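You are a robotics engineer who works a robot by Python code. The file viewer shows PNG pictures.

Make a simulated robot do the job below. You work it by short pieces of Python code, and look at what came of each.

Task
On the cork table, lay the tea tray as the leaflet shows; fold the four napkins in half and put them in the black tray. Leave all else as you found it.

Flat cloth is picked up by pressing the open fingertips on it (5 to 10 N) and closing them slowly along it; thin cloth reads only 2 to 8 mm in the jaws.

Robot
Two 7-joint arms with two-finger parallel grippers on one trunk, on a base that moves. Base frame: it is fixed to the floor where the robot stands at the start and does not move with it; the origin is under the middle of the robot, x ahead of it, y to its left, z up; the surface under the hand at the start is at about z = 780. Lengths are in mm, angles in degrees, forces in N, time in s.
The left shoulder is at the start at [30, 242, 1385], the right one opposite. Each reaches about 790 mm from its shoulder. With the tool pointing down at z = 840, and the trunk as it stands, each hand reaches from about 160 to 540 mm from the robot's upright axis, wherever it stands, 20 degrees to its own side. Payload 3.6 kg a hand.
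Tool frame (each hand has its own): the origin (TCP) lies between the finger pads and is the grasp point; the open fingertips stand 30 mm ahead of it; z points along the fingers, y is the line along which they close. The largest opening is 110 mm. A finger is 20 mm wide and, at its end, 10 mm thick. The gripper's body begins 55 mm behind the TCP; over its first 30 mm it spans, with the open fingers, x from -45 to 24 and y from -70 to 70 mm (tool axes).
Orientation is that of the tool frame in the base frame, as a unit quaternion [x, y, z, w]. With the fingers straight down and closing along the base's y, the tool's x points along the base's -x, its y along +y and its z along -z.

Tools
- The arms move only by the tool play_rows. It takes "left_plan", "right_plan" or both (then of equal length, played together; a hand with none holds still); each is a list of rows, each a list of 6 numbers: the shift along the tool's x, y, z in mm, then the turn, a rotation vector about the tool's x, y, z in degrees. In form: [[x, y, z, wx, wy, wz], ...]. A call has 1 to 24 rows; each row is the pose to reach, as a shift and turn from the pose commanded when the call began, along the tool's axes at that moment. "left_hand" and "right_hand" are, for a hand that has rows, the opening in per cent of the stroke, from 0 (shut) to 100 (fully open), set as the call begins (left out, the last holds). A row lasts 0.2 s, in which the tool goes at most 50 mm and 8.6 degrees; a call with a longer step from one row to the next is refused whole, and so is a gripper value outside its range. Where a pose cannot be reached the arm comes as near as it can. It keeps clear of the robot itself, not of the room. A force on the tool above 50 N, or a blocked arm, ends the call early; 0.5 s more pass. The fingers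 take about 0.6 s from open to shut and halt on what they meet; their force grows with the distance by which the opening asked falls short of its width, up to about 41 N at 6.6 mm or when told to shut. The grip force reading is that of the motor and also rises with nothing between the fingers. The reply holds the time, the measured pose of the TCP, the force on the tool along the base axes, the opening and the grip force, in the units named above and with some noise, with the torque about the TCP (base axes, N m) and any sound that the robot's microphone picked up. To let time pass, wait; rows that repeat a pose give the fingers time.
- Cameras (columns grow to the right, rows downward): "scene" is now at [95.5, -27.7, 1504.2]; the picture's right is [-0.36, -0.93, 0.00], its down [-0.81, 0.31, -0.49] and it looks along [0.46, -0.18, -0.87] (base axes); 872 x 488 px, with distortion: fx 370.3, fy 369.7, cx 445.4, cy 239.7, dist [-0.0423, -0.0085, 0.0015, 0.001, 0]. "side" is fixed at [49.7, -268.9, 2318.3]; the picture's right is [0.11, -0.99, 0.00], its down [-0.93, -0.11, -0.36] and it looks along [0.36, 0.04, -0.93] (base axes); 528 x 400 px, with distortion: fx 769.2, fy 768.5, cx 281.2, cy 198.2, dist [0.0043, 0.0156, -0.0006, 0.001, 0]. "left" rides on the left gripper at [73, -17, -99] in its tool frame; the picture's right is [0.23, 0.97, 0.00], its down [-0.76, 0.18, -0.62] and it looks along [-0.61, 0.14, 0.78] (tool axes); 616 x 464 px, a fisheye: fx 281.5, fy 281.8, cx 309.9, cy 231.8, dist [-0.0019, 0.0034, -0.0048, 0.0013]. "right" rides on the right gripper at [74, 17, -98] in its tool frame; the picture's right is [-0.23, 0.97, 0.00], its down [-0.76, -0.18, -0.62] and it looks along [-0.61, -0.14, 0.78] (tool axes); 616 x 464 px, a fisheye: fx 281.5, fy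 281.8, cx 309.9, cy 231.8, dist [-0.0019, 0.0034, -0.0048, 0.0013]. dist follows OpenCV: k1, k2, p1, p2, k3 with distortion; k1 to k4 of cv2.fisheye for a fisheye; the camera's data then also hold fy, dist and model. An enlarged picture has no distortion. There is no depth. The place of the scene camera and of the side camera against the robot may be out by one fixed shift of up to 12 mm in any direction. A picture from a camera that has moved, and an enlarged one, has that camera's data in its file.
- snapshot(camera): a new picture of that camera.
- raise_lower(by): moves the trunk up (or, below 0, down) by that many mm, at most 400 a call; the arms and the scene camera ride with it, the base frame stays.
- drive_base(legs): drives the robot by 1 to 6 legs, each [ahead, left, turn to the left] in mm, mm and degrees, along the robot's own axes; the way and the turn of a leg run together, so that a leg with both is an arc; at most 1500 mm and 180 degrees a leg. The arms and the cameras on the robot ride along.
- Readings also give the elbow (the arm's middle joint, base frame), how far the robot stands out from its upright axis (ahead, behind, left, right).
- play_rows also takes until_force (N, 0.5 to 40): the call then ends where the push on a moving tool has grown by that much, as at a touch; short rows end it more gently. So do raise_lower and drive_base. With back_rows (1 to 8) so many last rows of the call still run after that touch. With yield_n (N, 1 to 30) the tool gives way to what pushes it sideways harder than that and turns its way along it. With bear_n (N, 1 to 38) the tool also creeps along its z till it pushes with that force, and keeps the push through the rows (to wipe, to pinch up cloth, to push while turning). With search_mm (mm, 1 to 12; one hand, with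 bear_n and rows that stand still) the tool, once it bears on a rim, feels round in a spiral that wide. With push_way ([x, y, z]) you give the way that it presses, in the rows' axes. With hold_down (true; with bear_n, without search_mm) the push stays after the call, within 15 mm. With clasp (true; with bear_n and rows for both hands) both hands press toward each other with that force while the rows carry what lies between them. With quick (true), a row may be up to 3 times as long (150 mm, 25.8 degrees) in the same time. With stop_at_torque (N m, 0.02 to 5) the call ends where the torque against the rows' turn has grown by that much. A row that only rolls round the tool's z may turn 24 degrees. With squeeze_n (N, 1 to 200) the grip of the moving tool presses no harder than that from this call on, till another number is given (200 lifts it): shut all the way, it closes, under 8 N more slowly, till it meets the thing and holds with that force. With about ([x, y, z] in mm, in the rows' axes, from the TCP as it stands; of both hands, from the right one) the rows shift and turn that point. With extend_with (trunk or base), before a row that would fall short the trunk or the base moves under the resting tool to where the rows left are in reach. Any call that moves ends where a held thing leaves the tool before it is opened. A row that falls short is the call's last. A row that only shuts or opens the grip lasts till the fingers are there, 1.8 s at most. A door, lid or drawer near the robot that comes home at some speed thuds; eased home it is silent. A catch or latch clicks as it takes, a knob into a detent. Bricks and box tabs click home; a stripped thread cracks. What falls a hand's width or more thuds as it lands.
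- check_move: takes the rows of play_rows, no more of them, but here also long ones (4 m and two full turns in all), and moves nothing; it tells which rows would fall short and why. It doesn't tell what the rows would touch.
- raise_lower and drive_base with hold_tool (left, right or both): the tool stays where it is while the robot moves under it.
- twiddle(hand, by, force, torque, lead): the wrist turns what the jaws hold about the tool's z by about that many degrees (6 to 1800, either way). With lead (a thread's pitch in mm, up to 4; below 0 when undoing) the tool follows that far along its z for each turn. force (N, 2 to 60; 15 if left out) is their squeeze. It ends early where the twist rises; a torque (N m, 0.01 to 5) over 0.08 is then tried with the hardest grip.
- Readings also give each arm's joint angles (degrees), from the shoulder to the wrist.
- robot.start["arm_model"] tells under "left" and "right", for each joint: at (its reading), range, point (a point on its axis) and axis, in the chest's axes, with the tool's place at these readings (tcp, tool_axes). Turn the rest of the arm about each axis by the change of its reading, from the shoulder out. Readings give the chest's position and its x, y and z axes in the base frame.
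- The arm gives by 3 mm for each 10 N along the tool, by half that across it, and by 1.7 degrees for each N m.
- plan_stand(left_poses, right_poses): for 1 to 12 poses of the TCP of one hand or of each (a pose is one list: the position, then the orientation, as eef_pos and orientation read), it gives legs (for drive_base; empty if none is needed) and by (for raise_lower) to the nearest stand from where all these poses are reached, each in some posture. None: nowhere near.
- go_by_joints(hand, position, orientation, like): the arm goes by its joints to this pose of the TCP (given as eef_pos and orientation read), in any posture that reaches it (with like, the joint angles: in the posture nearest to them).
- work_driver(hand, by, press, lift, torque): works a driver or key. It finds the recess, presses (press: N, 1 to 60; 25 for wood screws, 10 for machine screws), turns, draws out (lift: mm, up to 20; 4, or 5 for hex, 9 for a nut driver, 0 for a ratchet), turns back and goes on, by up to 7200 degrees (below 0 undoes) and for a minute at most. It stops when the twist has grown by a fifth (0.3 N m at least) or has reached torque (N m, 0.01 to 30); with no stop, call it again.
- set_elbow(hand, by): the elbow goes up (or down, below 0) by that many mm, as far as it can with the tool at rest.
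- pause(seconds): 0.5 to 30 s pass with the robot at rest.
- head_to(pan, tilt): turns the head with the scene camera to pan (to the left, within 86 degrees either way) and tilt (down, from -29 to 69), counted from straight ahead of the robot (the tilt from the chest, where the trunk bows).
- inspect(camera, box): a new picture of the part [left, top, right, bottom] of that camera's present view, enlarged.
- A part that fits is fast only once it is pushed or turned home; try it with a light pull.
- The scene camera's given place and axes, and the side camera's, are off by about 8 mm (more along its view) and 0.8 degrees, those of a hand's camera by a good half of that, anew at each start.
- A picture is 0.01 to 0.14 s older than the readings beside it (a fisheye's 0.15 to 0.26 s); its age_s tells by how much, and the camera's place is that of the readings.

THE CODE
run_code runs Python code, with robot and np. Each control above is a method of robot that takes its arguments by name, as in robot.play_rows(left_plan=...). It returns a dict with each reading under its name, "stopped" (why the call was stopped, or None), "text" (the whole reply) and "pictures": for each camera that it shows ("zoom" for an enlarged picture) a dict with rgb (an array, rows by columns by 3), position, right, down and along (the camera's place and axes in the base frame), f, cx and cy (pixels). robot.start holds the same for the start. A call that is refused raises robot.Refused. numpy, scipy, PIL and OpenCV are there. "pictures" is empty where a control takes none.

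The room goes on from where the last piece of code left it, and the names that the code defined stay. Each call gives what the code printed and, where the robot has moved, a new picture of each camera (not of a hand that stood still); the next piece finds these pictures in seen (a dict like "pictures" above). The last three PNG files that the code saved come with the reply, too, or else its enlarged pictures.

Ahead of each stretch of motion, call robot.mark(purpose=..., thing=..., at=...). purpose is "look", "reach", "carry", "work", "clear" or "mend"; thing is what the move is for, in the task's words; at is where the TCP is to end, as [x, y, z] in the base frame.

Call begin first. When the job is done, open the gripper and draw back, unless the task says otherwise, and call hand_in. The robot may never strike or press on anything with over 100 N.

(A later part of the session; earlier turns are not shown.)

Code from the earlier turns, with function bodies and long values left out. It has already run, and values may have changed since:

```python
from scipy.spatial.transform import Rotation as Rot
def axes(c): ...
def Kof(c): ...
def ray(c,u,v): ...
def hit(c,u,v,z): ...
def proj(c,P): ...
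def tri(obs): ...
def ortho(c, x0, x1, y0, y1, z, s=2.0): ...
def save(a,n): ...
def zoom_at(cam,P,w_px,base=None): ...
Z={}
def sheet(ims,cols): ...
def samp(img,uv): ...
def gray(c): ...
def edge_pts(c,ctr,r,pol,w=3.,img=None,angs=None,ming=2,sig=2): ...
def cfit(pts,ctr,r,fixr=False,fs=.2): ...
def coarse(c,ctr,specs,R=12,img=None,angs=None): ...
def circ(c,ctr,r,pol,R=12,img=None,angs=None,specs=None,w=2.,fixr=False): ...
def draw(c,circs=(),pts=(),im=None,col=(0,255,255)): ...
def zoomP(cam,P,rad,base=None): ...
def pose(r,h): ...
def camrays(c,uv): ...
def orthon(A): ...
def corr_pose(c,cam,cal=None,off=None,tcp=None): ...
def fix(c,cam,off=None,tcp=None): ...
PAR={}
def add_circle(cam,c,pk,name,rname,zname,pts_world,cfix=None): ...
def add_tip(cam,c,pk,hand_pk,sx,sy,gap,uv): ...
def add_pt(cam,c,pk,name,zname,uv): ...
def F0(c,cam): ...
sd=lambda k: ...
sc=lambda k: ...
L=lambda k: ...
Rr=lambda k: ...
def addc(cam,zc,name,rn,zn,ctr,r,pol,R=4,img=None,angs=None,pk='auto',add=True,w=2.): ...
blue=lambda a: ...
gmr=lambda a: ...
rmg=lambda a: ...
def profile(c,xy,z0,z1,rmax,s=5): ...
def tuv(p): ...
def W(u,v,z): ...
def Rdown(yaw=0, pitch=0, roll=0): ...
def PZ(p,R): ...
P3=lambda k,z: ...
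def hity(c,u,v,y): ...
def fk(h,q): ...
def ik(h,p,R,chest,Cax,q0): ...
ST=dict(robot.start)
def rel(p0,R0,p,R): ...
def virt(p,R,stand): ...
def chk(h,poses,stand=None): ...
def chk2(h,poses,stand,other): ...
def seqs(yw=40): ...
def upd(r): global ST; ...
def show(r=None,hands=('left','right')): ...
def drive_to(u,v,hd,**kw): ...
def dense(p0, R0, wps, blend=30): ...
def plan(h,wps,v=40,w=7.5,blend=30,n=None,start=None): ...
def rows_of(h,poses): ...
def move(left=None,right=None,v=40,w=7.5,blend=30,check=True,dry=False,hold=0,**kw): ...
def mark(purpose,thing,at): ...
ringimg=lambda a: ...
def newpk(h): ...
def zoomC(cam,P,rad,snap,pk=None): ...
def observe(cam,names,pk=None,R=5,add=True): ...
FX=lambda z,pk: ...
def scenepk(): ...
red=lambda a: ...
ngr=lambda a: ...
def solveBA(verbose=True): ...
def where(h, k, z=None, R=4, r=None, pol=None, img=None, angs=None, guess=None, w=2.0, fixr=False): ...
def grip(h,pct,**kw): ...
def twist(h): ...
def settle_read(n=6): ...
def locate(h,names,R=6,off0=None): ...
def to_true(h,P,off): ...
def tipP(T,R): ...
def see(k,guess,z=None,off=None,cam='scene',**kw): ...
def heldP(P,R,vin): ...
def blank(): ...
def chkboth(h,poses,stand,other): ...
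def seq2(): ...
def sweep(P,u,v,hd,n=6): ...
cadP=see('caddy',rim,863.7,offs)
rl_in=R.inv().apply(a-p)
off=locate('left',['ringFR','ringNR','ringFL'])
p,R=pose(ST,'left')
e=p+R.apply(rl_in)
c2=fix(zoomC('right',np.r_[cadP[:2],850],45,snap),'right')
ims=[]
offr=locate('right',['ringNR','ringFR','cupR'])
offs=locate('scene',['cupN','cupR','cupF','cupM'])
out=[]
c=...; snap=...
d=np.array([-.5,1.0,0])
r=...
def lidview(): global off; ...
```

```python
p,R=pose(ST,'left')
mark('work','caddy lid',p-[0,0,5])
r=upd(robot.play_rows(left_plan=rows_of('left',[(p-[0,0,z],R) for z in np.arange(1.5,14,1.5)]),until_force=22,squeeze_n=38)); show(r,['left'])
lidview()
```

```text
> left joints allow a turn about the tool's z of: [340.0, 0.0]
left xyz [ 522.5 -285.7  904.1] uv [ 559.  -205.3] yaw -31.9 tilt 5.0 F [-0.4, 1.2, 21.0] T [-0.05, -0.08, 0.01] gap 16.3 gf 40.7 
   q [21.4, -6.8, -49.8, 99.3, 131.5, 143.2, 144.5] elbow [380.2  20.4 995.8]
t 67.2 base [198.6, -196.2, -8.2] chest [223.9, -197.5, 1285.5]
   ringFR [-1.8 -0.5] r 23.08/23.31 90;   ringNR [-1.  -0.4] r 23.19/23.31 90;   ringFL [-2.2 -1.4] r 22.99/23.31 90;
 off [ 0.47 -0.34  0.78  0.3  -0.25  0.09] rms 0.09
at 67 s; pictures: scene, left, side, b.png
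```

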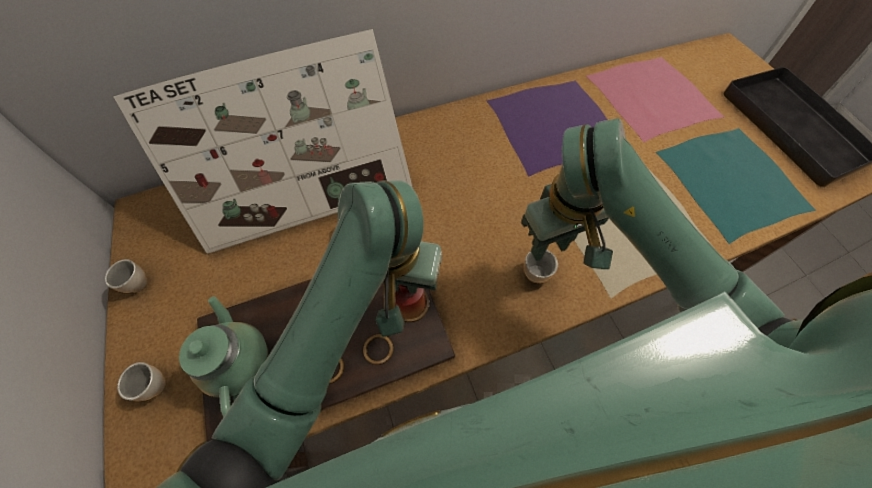

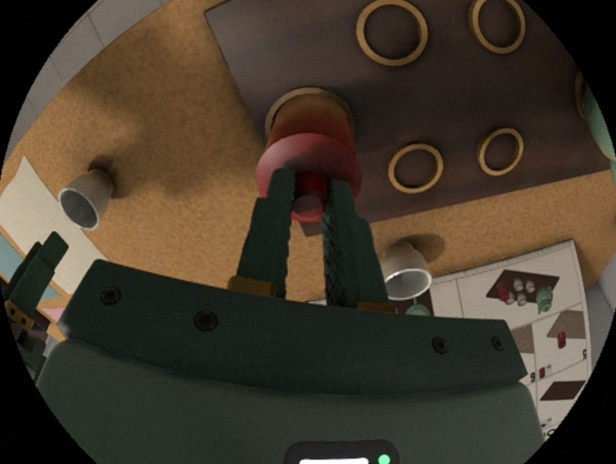

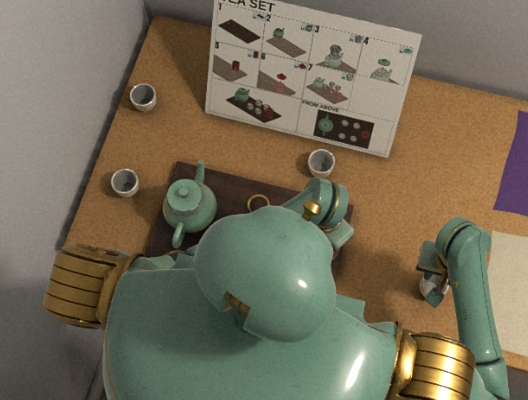

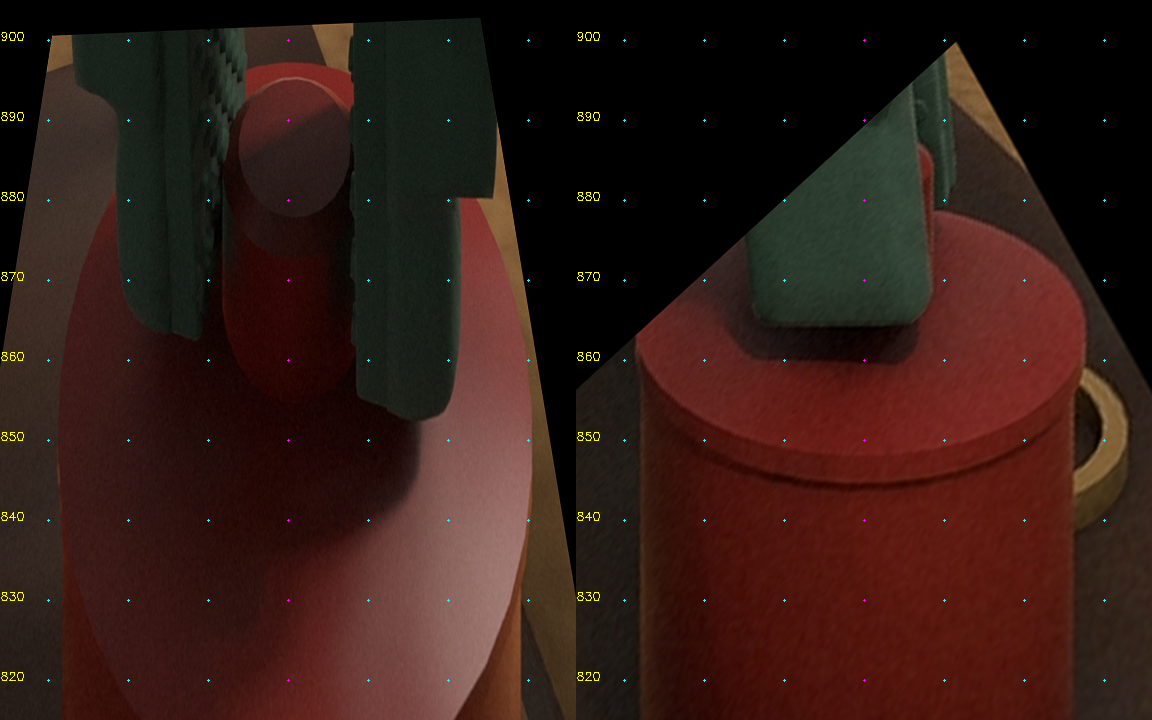

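```python
print(r['text'][-400:])
def vrows(h,zs):
    R=pose(ST,h)[1]; return [[float(a) for a in R.inv().apply([0,0,z])]+[0,0,0] for z in zs]
mark('work','caddy lid',pose(ST,'left')[0]+[0,0,2])
r=upd(robot.play_rows(left_plan=vrows('left',[5,9,11.5]))); show(r,['left'])
lidview()
```

```text
144.6]
right_elbow: [199.0, -581.2, 1004.9]
left joints allow a turn about the tool's z of: [340.0, 0.0]
trunk travel left (down, up): [-399.0, 365.0]
robot x, y, heading: [198.6, -196.2, -8.2]
stands out: [380.0, 310.0, 300.0, 450.0]
chest position: [223.9, -197.5, 1285.5]
chest axes: [[0.9868, -0.1448, -0.0726], [0.1452, 0.9894, -0.0001], [0.0719, -0.0104, 0.9974]]
head pan, tilt: [-21.0, 60.6]
  > left joints allow a turn about the tool's z of: [340.0, 0.0]
left xyz [ 522.2 -285.4  906.3] uv [ 558.6 -205.1] yaw -31.9 tilt 4.6 F [-0.2, 0.0, -0.4] T [0.0, -0.03, 0.0] gap 16.3 gf 41.1 
   q [22.0, -6.7, -50.2, 99.6, 131.0, 145.0, 143.9] elbow [383.   20.9 997. ]
t 68.2 base [198.6, -196.3, -8.2] chest [225.3, -198.0, 1285.3]
   ringFR [-1.2 -0.2] r 23.21/23.31 90;   ringNR [-0.9 -0. ] r 23.36/23.31 90;   ringFL [-1.4 -0.6] r 23.15/23.31 90;
 off [ 0.34 -0.15 -0.12  0.14 -0.34  0.06] rms 0.09
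at 68 s; pictures: scene, side, b.png
```

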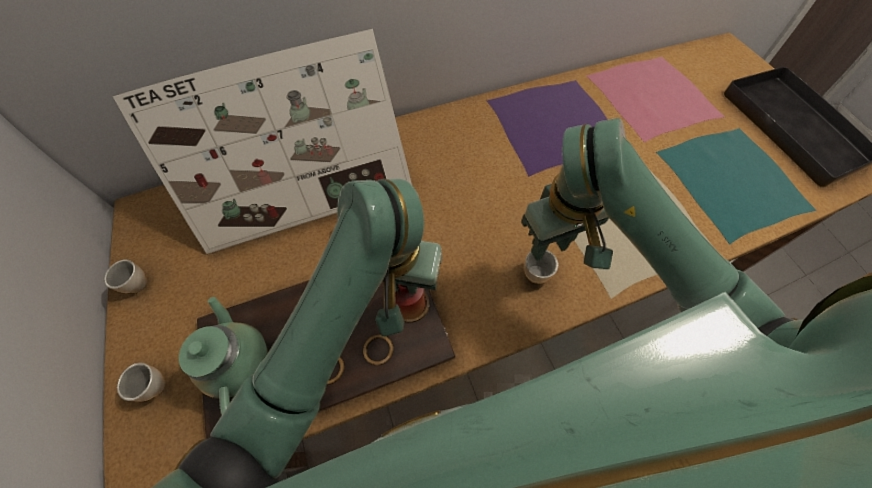

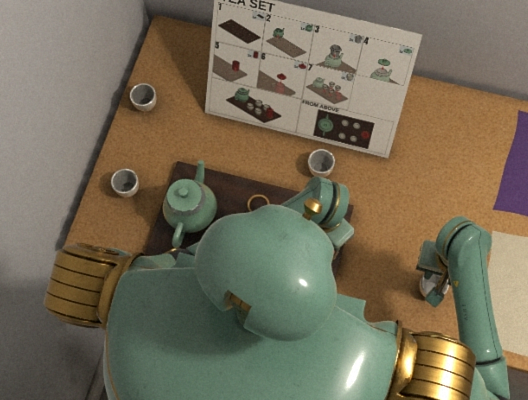

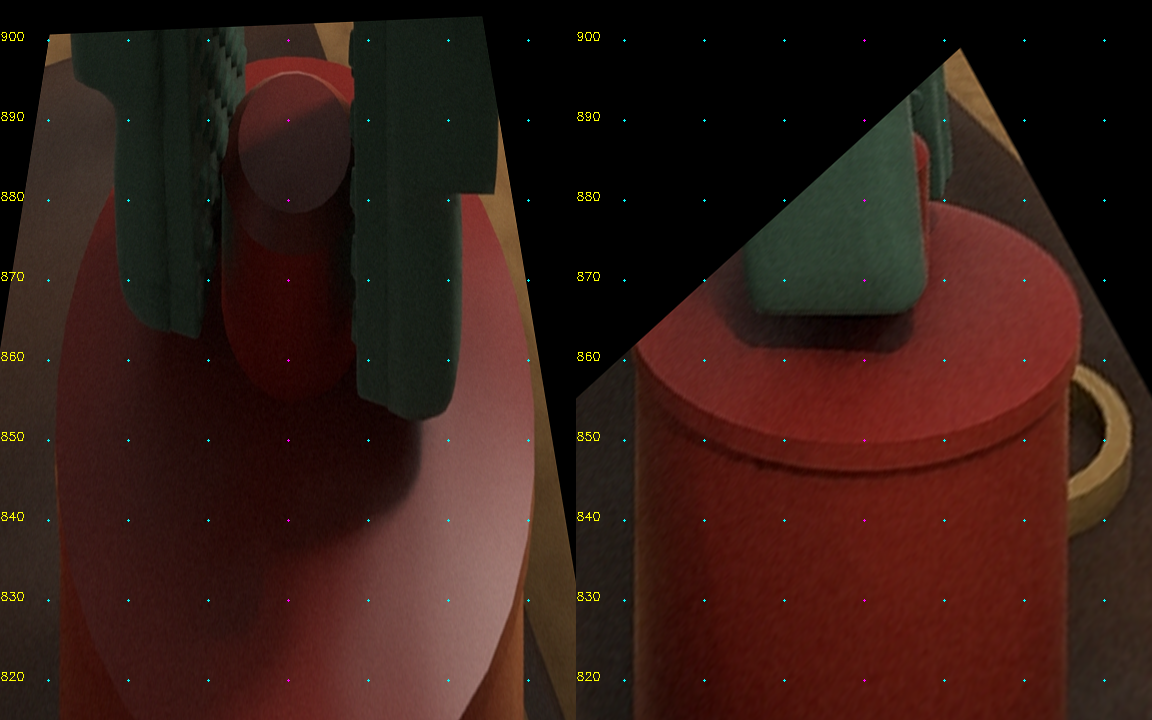

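```python
mark('carry','tea caddy',pose(ST,'left')[0]-[0,0,2])
r=upd(robot.play_rows(left_plan=vrows('left',[-1.5,-2.6]))); show(r,['left'])
p,R=pose(ST,'left')
ims=[]; aR,bR=where('right','cupR')
RF=Rdown(30,14); RR=Rdown(0,0)
def cupgrip(c,R,depth=16):   # c: rim centre; pads meet the wall half-way down the grip
    return np.array(c)-[0,0,depth/2]-R.apply([0,0,30-depth/2])
gF=cupgrip(P3('cupF',825.7),RF); gR=cupgrip((aR+bR)/2,RR)
lp=[(p+[0,0,30],R,12),(W(690,-70,935),Rdown(-12,8),80),(W(735,170,915),Rdown(18,12),60),(gF+[0,0,40],RF)]
rp=[(gR+[0,0,35],RR)]
move(left=lp,right=rp,v=44,dry=True)
mark('clear','caddy lid',p+[0,0,30])
r=grip('left',30)
mark('reach','cup',gF)
r=move(left=lp[:1],v=30)  if False else None
```

```text
> left joints allow a turn about the tool's z of: [340.0, 0.0]
left xyz [ 522.2 -285.5  904.5] uv [ 558.7 -205.2] yaw -31.9 tilt 4.8 F [-0.1, -0.1, 0.6] T [-0.05, -0.13, 0.01] gap 16.3 gf 40.9 
   q [21.4, -6.8, -49.9, 99.4, 131.0, 144.0, 144.1] elbow [380.2  20.5 996. ]
t 69.0 base [198.6, -196.2, -8.2] chest [225.2, -198.0, 1285.4]
right cupR at [ 467.4 -516.3  825.7] r 27.80 (27.82) n 87 | by size [ 467.5 -516.3  825.6] | from TCP [  0.5  -0.5 -78.5]
14 every row is in reach
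at 70 s; pictures: scene, left, side, 473_zoom.png
```

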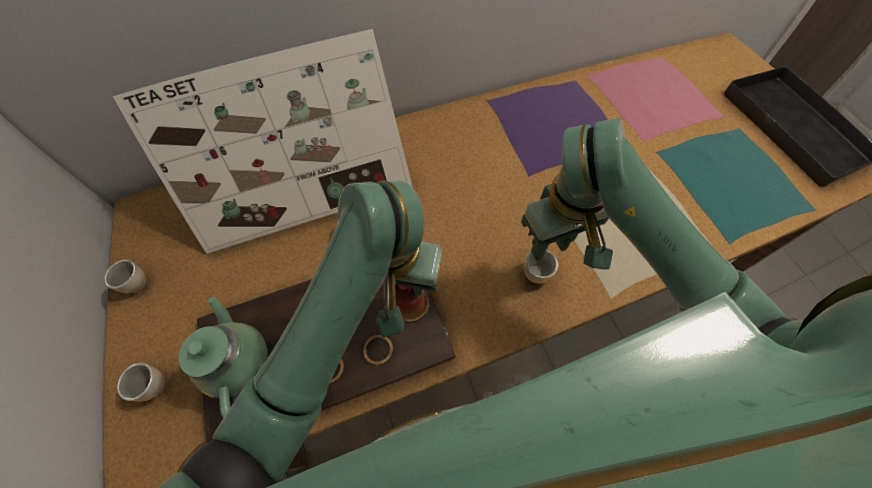

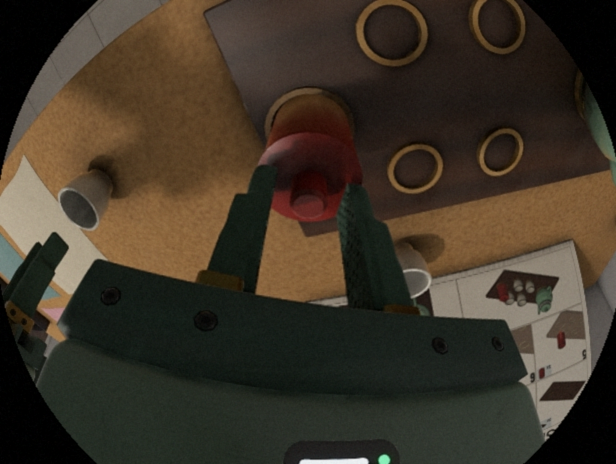

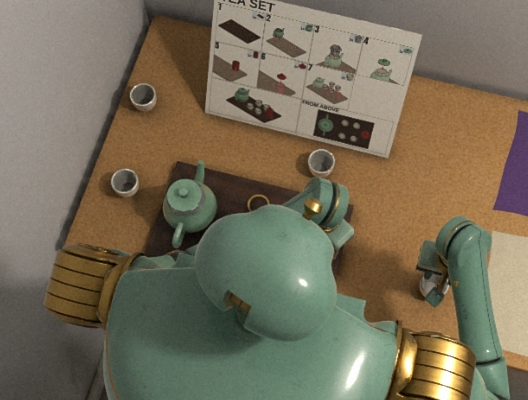

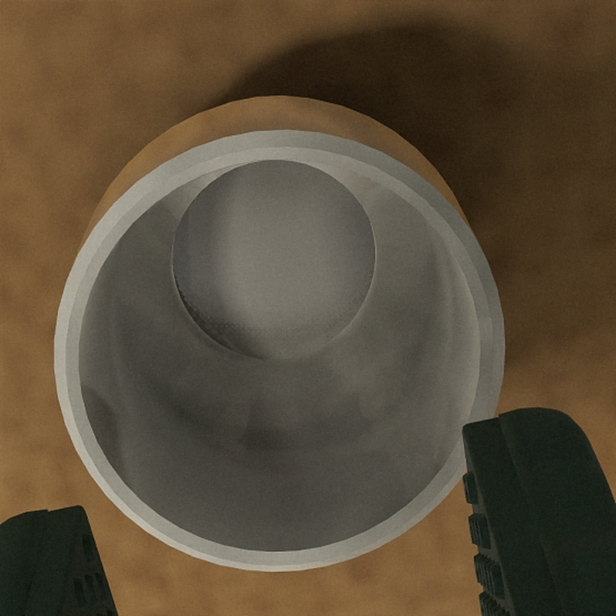

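```python
p,R=pose(ST,'left'); lp[0]=(p+[0,0,30],R,12)
mark('reach','cups',gF)
r=move(left=lp,right=[(gR+[0,0,30],RR),(gR,RR)],v=44,left_hand=70,right_hand=70); show(r)
ims=[]; aF,bF=where('left','cupF'); aR,bR=where('right','cupR',guess=aR); save(sheet(ims,2),'a.png')
```

```text
> left joints allow a turn about the tool's z of: [340.0, -20.0]
  > right joints allow a turn about the tool's z of: [50.0, -330.0]
left xyz [814.2 136.2 878.3] uv [785.1 255.1] yaw 30.0 tilt 13.9 F [-0.3, -0.1, 0.2] T [-0.02, -0.04, 0.0] gap 77.2 gf 0.1 
   q [41.7, 4.4, 25.4, 61.7, 135.6, 100.9, 153.9] elbow [ 480.2  116.3 1053. ]
right xyz [ 467.2 -516.4  840.3] uv [ 538.4 -441.7] yaw -0.1 tilt 0.2 F [0.0, -0.1, 0.2] T [0.01, -0.01, 0.01] gap 76.8 gf 0.1 
   q [-4.6, 12.6, -1.6, 115.8, 142.6, 134.6, 137.3] elbow [ 254.6 -471.5  978.1]
t 72.9 base [198.6, -196.3, -8.2] chest [225.4, -197.9, 1284.8]
left cupF at [821.8 142.7 825.7] r 27.68 (27.82) n 90 | by size [822.3 143.  825.1] | from TCP [  7.6   6.5 -52.6]
right cupR at [ 466.2 -515.9  825.7] r 27.64 (27.82) n 77 | by size [ 466.6 -516.1  825. ] | from TCP [ -1.    0.5 -14.6]
at 73 s; pictures: scene, right, left, side, a.png
```

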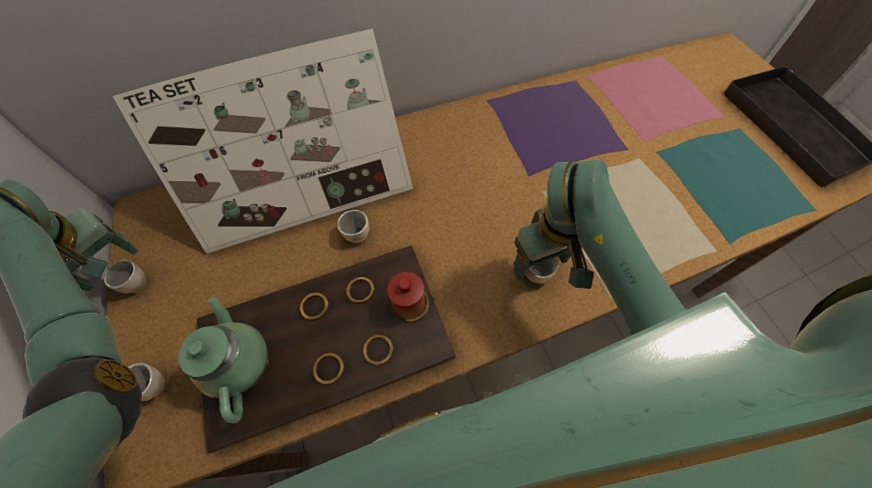

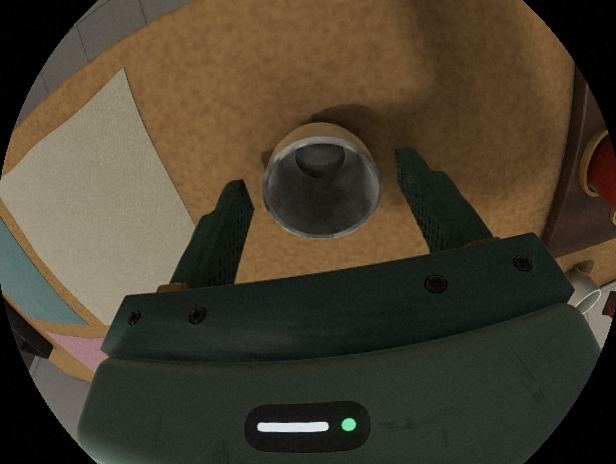

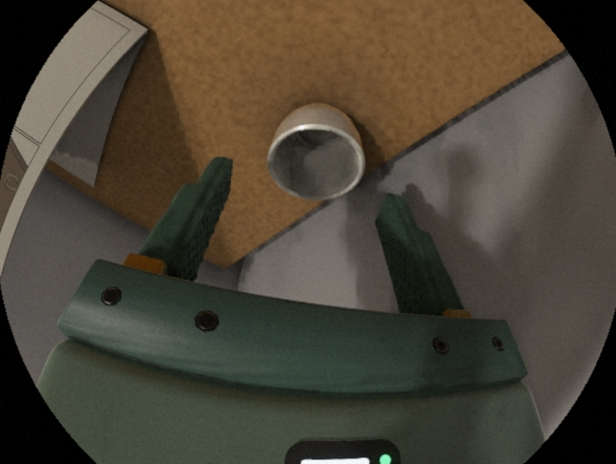

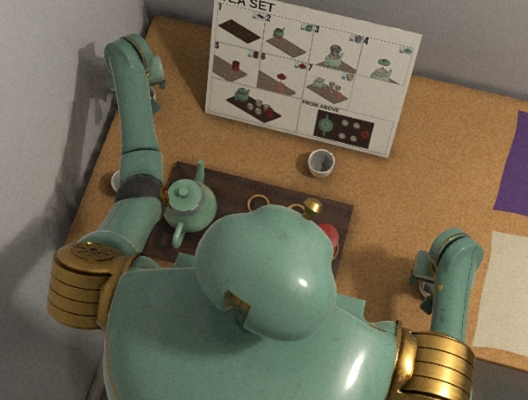

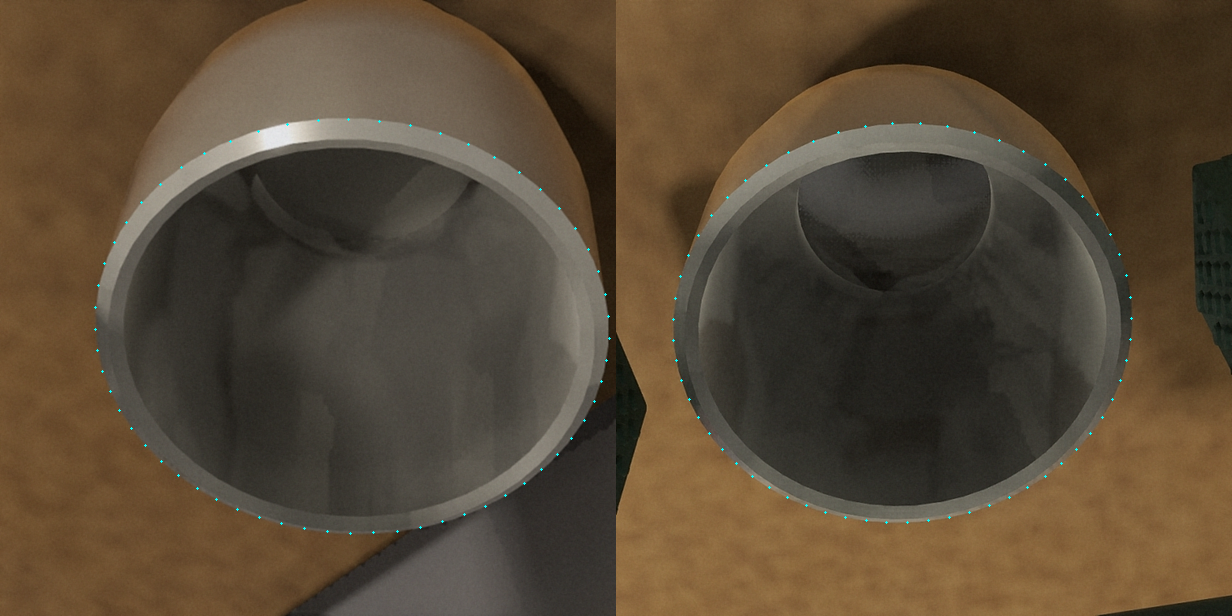

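```python
cF=(aF+bF)/2; gF=cupgrip(cF,RF)
mark('reach','cup',gF)
r=move(left=[(gF+[0,0,20],RF),(gF,RF)],v=22,blend=8)
r=grip('left',0,squeeze_n=18); show(r,['left'])
ims=[]; a,b=where('left','cupF',z=cF[2],guess=cF)
p,R=pose(ST,'left'); cupL_in=R.inv().apply((a+b)/2-p); print(cupL_in); RLg=R
def yawed(R,dy): return Rot.from_euler('z',dy,degrees=True)*R
Rp=yawed(R,-42); hov=heldP(P3('ringFL',857)-[1,0,0],Rp,cupL_in)
mark('carry','cup',hov-[0,0,15])
r=move(left=[(p+[0,0,55],R,30),(W(735,140,920),yawed(R,-14),60),(W(700,-30,915),yawed(R,-36),50),(hov+[0,0,18],Rp,15),(hov,Rp)],v=38); show(r,['left'])
def aim_cup(h,vin,ring,refs):
    ims.clear(); off=locate(h,refs)
    p,R=pose(ST,h); e=p+R.apply(vin); a,b=where(h,'cupF',z=e[2],guess=e,R=2)
    rim=to_true(h,(a+b)/2,off); print('rim true',rim,'ring',PAR[ring],'need',PAR[ring]-rim[:2])
    snap=robot.snapshot(camera=h)['pictures'][h]; c=fix(zoomC(h,e-[0,0,30],45,snap),h,off,p)
    save(sheet([ims[-1],draw(c,[(rim,27.8),(rim-[0,0,47.2],17.7),(P3(ring,800),23.3)])],2),'b.png')
    return rim,off
rim,off=aim_cup('left',cupL_in,'ringFL',['ringFR','ringNL','ringNR','cupM'])
```

```text
> left joints allow a turn about the tool's z of: [340.0, -20.0]
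left xyz [817.6 140.5 839.3] uv [787.9 259.8] yaw 30.0 tilt 13.9 F [-0.9, 0.5, 1.2] T [-0.01, -0.06, 0.01] gap 54.4 gf 15.7 
   q [44.0, 3.4, 31.9, 51.7, 135.7, 88.5, 157.1] elbow [ 488.6  113.6 1061.1]
t 75.6 base [198.6, -196.2, -8.2] chest [225.3, -197.9, 1284.8]
left cupF at [821.1 141.6 825.4] r 27.48 (27.82) n 63 | by size [822.1 142.3 824.4] | from TCP [  3.5   1.1 -13.9]
[-0.7 -0.2 15. ]
  > left joints allow a turn about the tool's z of: [350.0, 0.0]
left xyz [ 595.4 -141.2  871.6] uv [609.7 -51.6] yaw -12.1 tilt 14.2 F [-0.3, 0.2, -0.4] T [-0.03, -0.06, 0.01] gap 54.4 gf 16.1 
   q [5.0, -3.5, -20.4, 110.4, 133.3, 121.6, 144.8] elbow [302.9  50.3 974. ]
t 78.8 base [198.6, -196.2, -8.2] chest [225.0, -197.9, 1285.5]
   ringFR [ 0.6 -0.9] r 23.48/23.31 90;   ringNL [ 0.2 -0.1] r 23.44/23.31 39;   ringNR [-0.1 -0.7] r 23.56/23.31 49;   cupM [ 1.2 -2.3] r 27.20/27.82 47;
 off [-0.33  0.48 -1.1  -0.09 -0.05  0.16] rms 0.29
left cupF at [ 599.2 -143.1  857.2] r 27.71 (27.82) n 70 | by size [ 599.6 -143.1  856.9] | from TCP [  3.8  -1.9 -14.4]
rim true [ 599.1 -142.6  855.9] ring [ 601.5 -144. ] need [ 2.4 -1.4]
at 79 s; pictures: scene, left, side, b.png
```

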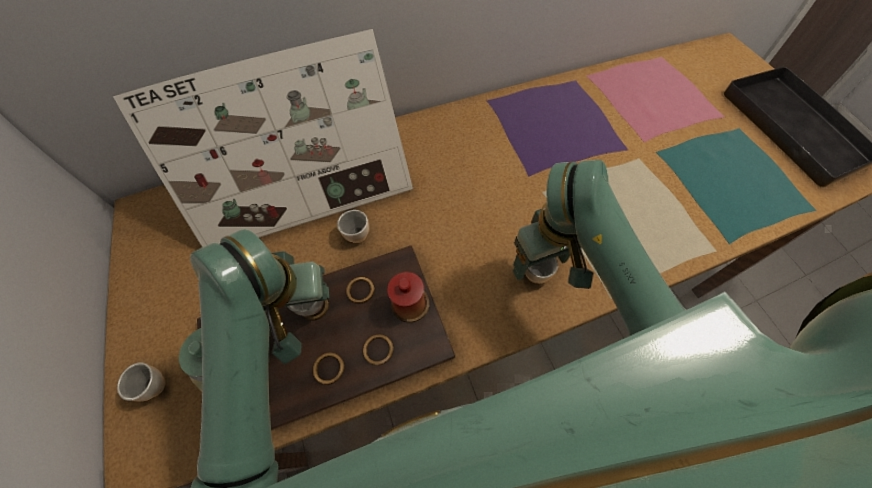

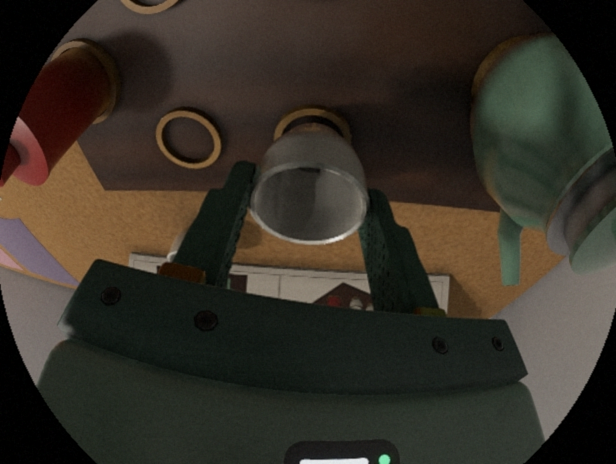

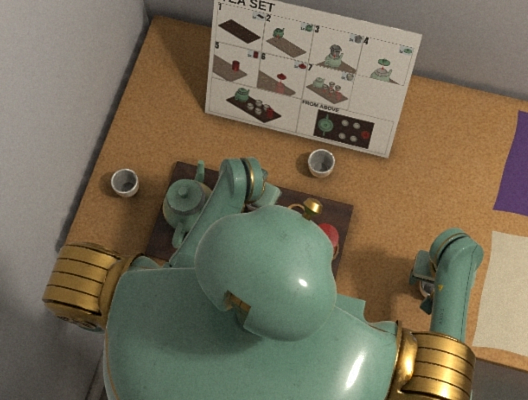

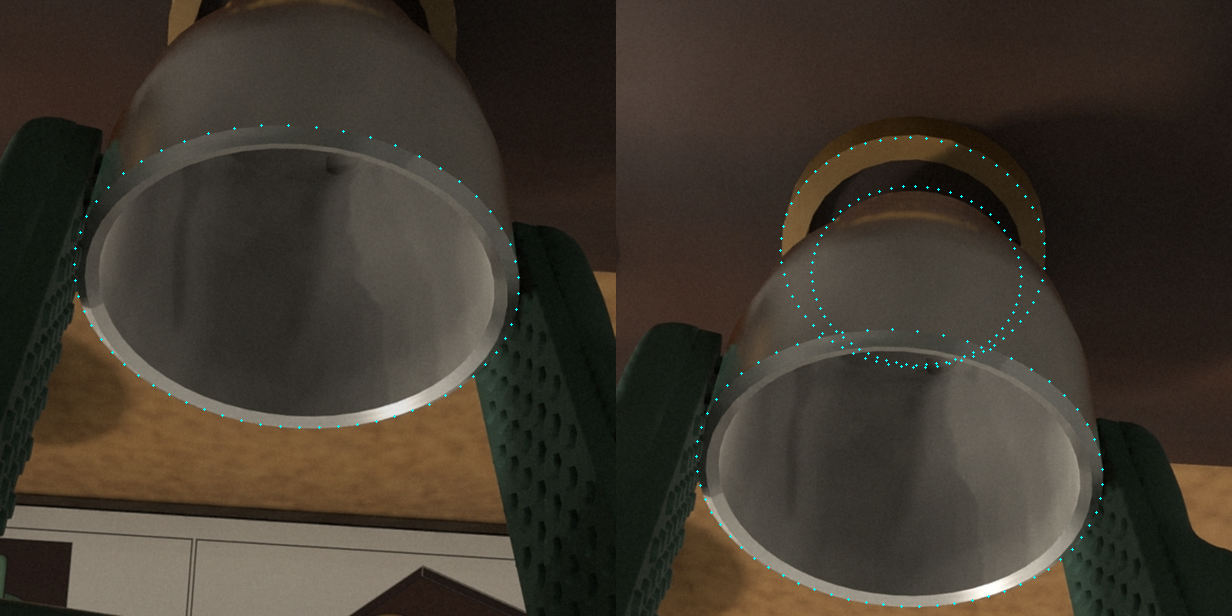

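```python
def set_cup(h,d,rim,vin,ring,refs):
    p,R=pose(ST,h); d=np.r_[d,0]; dz=rim[2]-842.2
    mark('carry','cup',p+d-[0,0,dz])
    r=move(**{h:[(p+d-[0,0,3],R),(p+d-[0,0,dz+3.5],R)]},v=4,blend=2,until_force=3); show(r,[h])
    return aim_cup(h,vin,ring,refs)
rim,off=set_cup('left',[2.0,-1.3],rim,cupL_in,'ringFL',['ringFR','ringNL','ringNR'])
```

```text
STOPPED: stopped in row 6 (left hand): the force on the tool changed by as much as was asked; the commanded pose now lies on the row's line, as far along as the tool got
  > left joints allow a turn about the tool's z of: [350.0, 0.0]
  > stopped in row 6 (left hand): the force on the tool changed by as much as was asked; the commanded pose now lies on the row's line, as far along as the tool got
left xyz [ 598.2 -142.8  855.5] uv [612.7 -52.8] yaw -12.1 tilt 14.3 F [-0.4, 0.3, 1.3] T [-0.07, -0.01, 0.0] gap 54.4 gf 16.3 
   q [4.8, -3.2, -20.3, 107.5, 136.2, 116.8, 147.7] elbow [301.8  51.2 973. ]
t 80.8 base [198.6, -196.2, -8.2] chest [225.2, -197.9, 1285.0]
   ringFR [-0.1  0.3] r 23.34/23.31 90;   ringNL [0.1 0.3] r 23.26/23.31 37;   ringNR [-0.2  0.2] r 23.44/23.31 59;
 off [-0.12 -0.35  0.17  0.1  -0.1   0.05] rms 0.07
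left cupF at [ 602.3 -144.6  841.1] r 27.76 (27.82) n 68 | by size [ 602.5 -144.6  840.9] | from TCP [  4.1  -1.8 -14.4]
rim true [ 602.3 -144.9  841.2] ring [ 601.5 -144. ] need [-0.9  0.9]
at 81 s; pictures: scene, left, side, b.png
```

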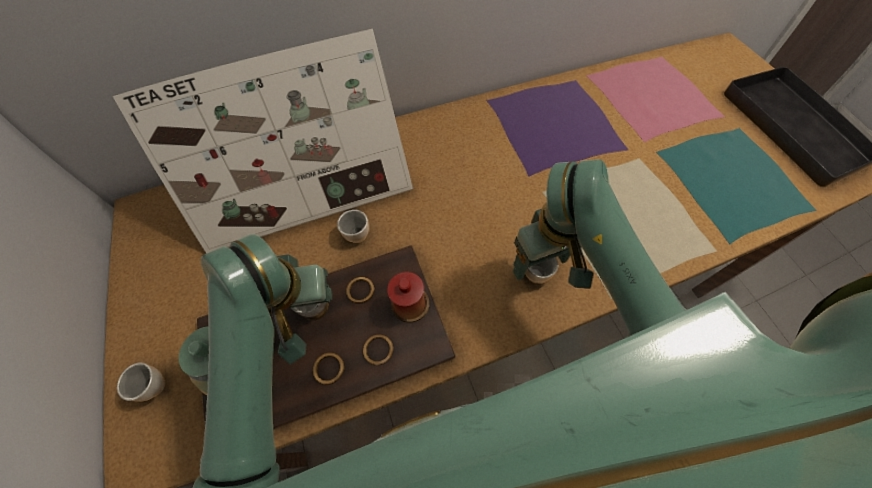

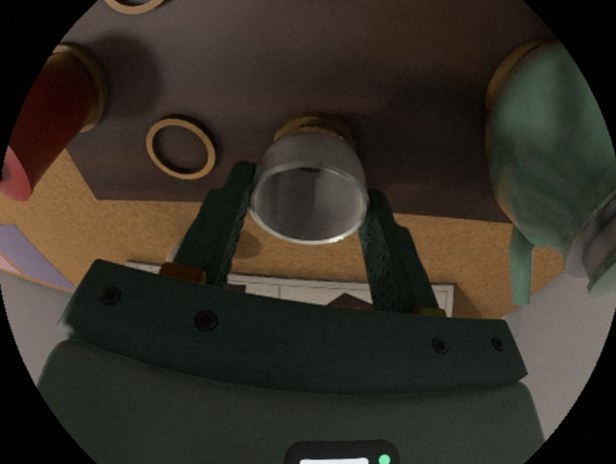

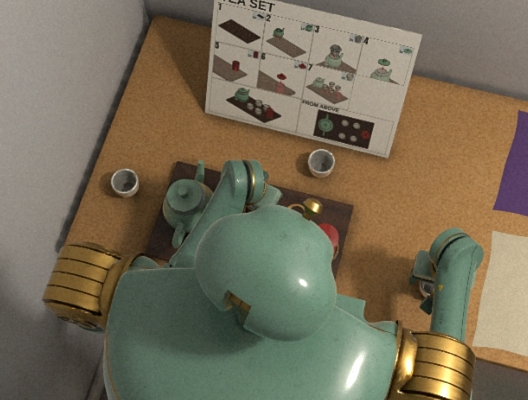

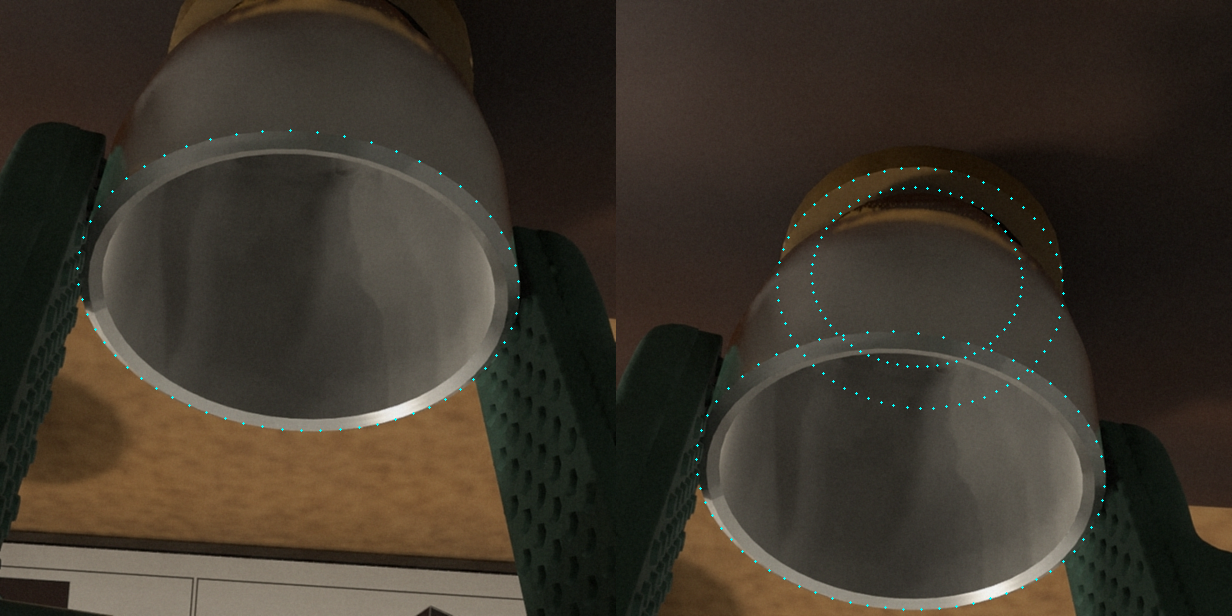

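```python
snap=robot.snapshot(camera='left')['pictures']['left']; c=fix(zoomC('left',P3('ringP',880),60,snap),'left',off,pose(ST,'left')[0]); save(profile(c,PAR['ringP'],800,935,65,6),'c.png')
pl_,RL=pose(ST,'left'); pr_,RRr=pose(ST,'right')
mark('clear','cup',pl_+[0,0,40])
r=upd(robot.play_rows(left_plan=[[0]*6],right_plan=[[0]*6],left_hand=64,right_hand=0,squeeze_n=18)); show(r)
ims=[]; a,b=where('right','cupF',z=825.3,guess=aR,R=2)
pr_,RRr=pose(ST,'right'); cupR_in=RRr.inv().apply((a+b)/2-pr_); print(cupR_in)
RN=Rdown(15,4); gN=cupgrip(P3('cupN',825.4)+[1.5,1.5,0],RN)
lp=[(pl_+[0,0,42],RL,20),(W(700,20,930),Rdown(-3,10),60),(W(680,190,920),Rdown(12,6),60),(gN+[0,0,38],RN)]
Rp=yawed(RRr,20); hov=heldP(P3('ringNR',856.5)-[-2,0,0],Rp,cupR_in)
rp=[(pr_+[0,0,42],RRr,25),(W(488,-300,886),yawed(RRr,10),60),(W(486,-175,884),yawed(RRr,18),30),(hov,Rp)]
move(left=lp,right=rp,v=40,dry=True)
mark('carry','cup',hov-[0,0,15])
r=move(left=lp,right=rp,v=40,left_hand=70); show(r)
rim,off=aim_cup('right',cupR_in,'ringNR',['ringNL','ringFR','ringNR'])
```

```text
> left joints allow a turn about the tool's z of: [350.0, 0.0]
  > right joints allow a turn about the tool's z of: [50.0, -330.0]
left xyz [ 597.7 -142.4  855.2] uv [612.2 -52.5] yaw -12.1 tilt 14.3 F [-0.3, 0.1, 0.3] T [-0.01, -0.04, 0.01] gap 70.4 gf 0.1 
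   q [4.7, -3.2, -20.3, 107.6, 136.2, 116.8, 147.7] elbow [300.6  52.1 973. ]
right xyz [ 467.5 -516.3  840.2] uv [ 538.7 -441.5] yaw -0.1 tilt 0.1 F [-0.7, 0.3, 1.7] T [-0.03, 0.02, 0.0] gap 54.7 gf 15.4 
   q [-4.5, 12.5, -1.6, 115.7, 142.4, 134.6, 137.2] elbow [ 255.4 -470.5  978.1]
t 82.5 base [198.6, -196.2, -8.2] chest [225.3, -197.9, 1285.0]
right cupF at [ 466.4 -516.   825.3] r 27.77 (27.82) n 72 | by size [ 466.5 -516.   825.1] | from TCP [ -1.1   0.3 -14.9]
[ 1.1  0.2 15. ]
12 every row is in reach
  > left joints allow a turn about the tool's z of: [320.0, -70.0]
  > right joints allow a turn about the tool's z of: [0.0, -360.0]
left xyz [613.  140.9 878.7] uv [585.4 230. ] yaw 14.8 tilt 4.2 F [-0.4, -0.1, 0.2] T [0.02, -0.06, 0.01] gap 77.2 gf 0.1 
   q [4.1, 17.0, 14.2, 108.7, 144.8, 137.8, 134.2] elbow [298.9 178.2 986.9]
right xyz [ 483.9 -207.6  871.6] uv [ 509.3 -133.8] yaw 19.6 tilt 0.3 F [0.1, 0.2, -0.6] T [-0.02, 0.0, 0.01] gap 54.7 gf 15.5 
   q [14.0, -4.5, -51.8, 102.3, 126.3, 146.2, 155.4] elbow [ 342.4 -356.2  982. ]
t 85.9 base [198.6, -196.2, -8.2] chest [225.5, -197.8, 1284.5]
   ringNL [ 0.8 -0.4] r 23.18/23.31 76;   ringFR [0.8 0.1] r 23.27/23.31 68;   ringNR [ 1.  -0.1] r 23.25/23.31 51;
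 off [-1.2  -0.16  0.57  0.14  0.03 -0.04] rms 0.13
right cupF at [ 482.8 -207.6  856.6] r 27.79 (27.82) n 74 | by size [ 482.9 -207.6  856.5] | from TCP [ -1.1  -0.  -15. ]
rim true [ 481.6 -207.8  857.1] ring [ 481.1 -208.1] need [-0.5 -0.3]
at 86 s; pictures: scene, right, left, side, c.png, b.png
```

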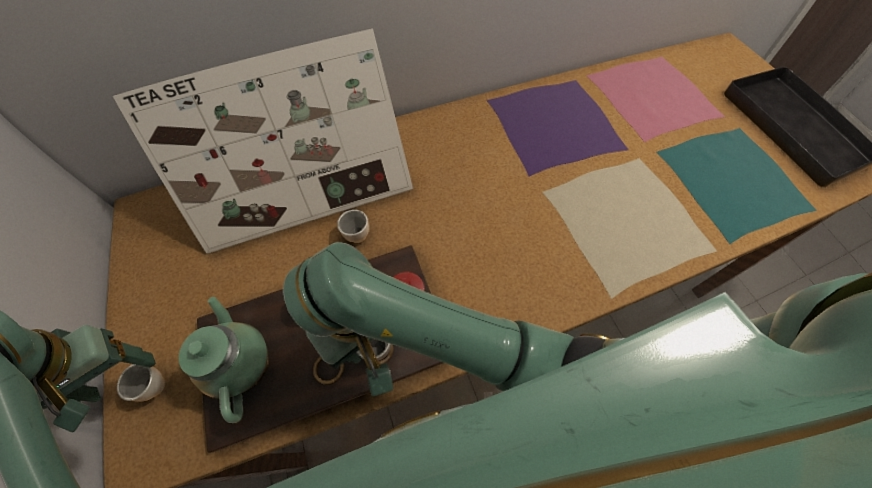

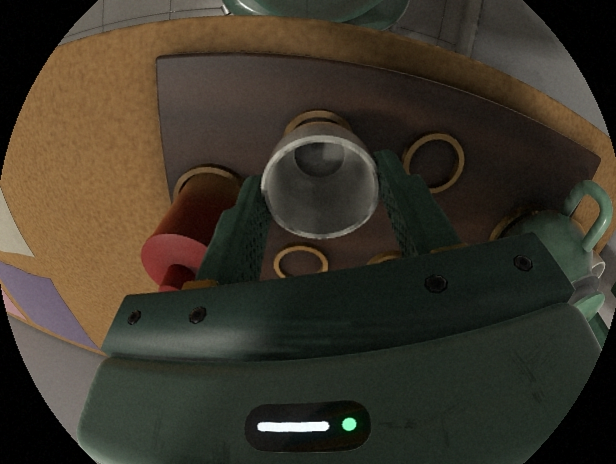

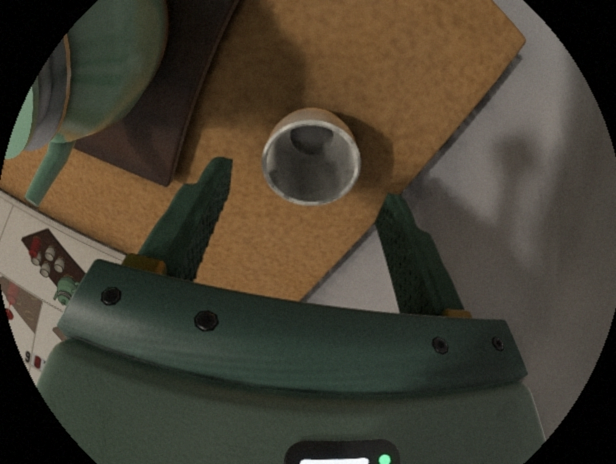

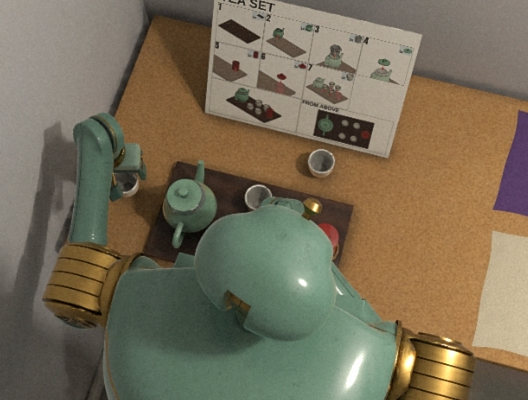

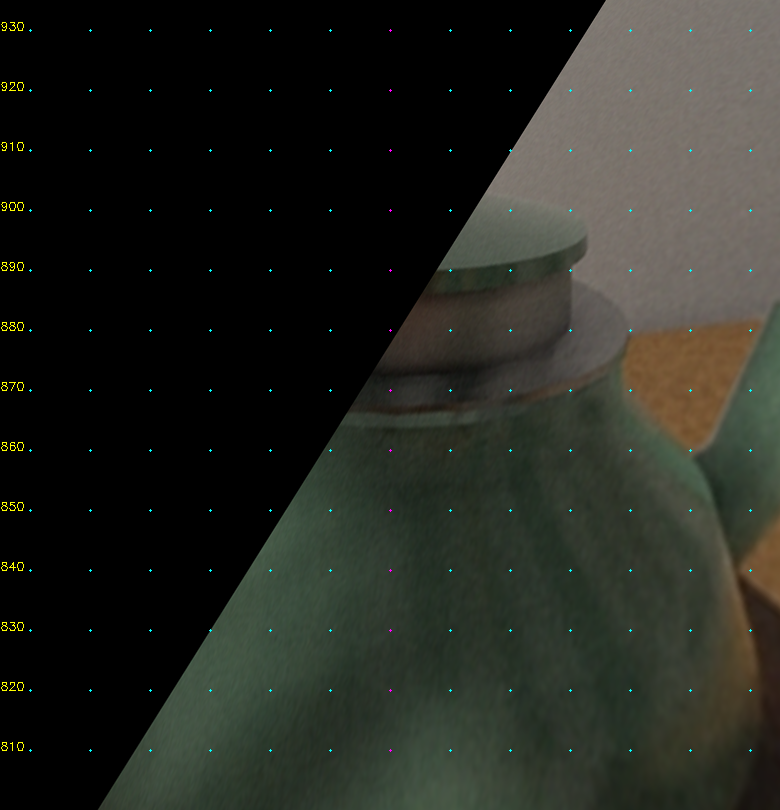

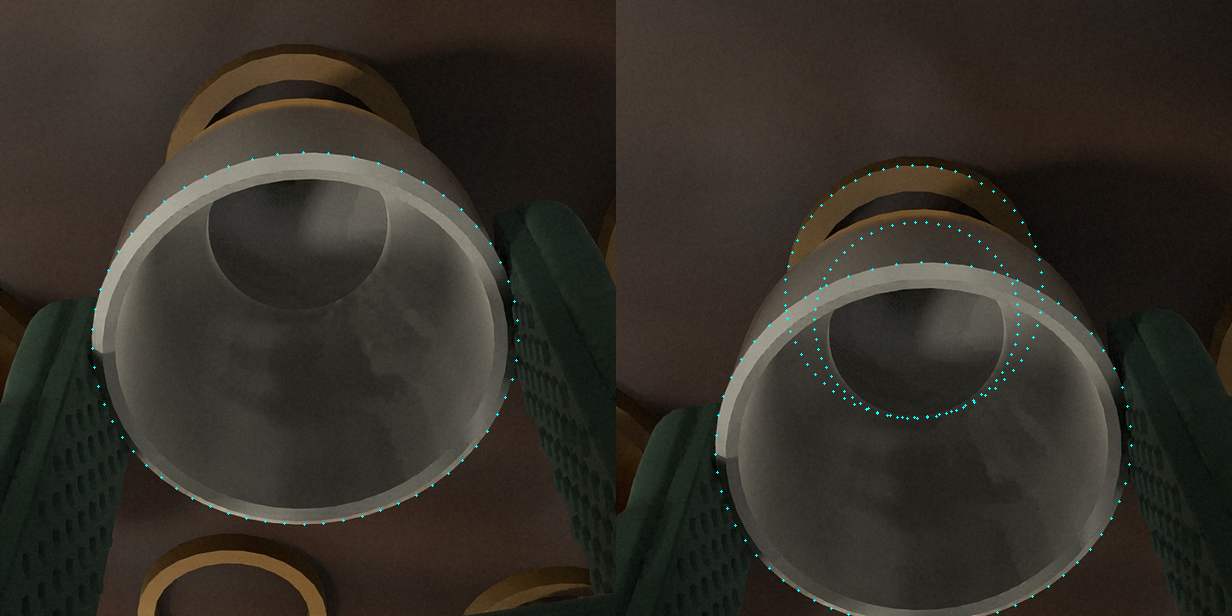

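```python
rim,off=set_cup('right',[-.8,-.4],rim,cupR_in,'ringNR',['ringNL','ringFR'])
ims=[]; aN,bN=where('left','cupN'); 
snap=robot.snapshot(camera='left')['pictures']['left']; c=fix(zoomC('left',P3('ringP',885),45,snap),'left'); save(sheet([ims[0],profile(c,PAR['ringP'],830,935,55,6)],2),'c.png')
```

```text
STOPPED: stopped in row 6 (right hand): the force on the tool changed by as much as was asked; the commanded pose now lies on the row's line, as far along as the tool got
  > right joints allow a turn about the tool's z of: [0.0, -360.0]
  > stopped in row 6 (right hand): the force on the tool changed by as much as was asked; the commanded pose now lies on the row's line, as far along as the tool got
right xyz [ 484.3 -208.3  856.4] uv [ 509.8 -134.4] yaw 19.6 tilt 0.3 F [0.5, -0.4, 1.2] T [0.0, -0.02, 0.01] gap 54.7 gf 14.8 
   q [12.5, -4.7, -50.8, 100.1, 129.4, 140.0, 158.5] elbow [ 335.2 -355.4  981.1]
t 87.7 base [198.6, -196.2, -8.2] chest [225.4, -197.8, 1285.0]
   ringNL [ 0.5 -0.4] r 23.20/23.31 78;   ringFR [ 0.4 -0.1] r 23.06/23.31 54;
 off [-1.05  0.13  0.31  0.09 -0.09 -0.09] rms 0.14
right cupF at [ 483.1 -208.4  841.4] r 27.78 (27.82) n 75 | by size [ 483.2 -208.4  841.2] | from TCP [ -1.2  -0.1 -15. ]
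rim true [ 482.1 -208.2  841.6] ring [ 481.1 -208.1] need [-1.   0.2]
left cupN at [613.5 141.7 825.7] r 27.99 (27.82) n 89 | by size [613.1 141.6 826.5] | from TCP [  0.3   1.1 -52.9]
at 88 s; pictures: scene, right, side, b.png, c.png
```

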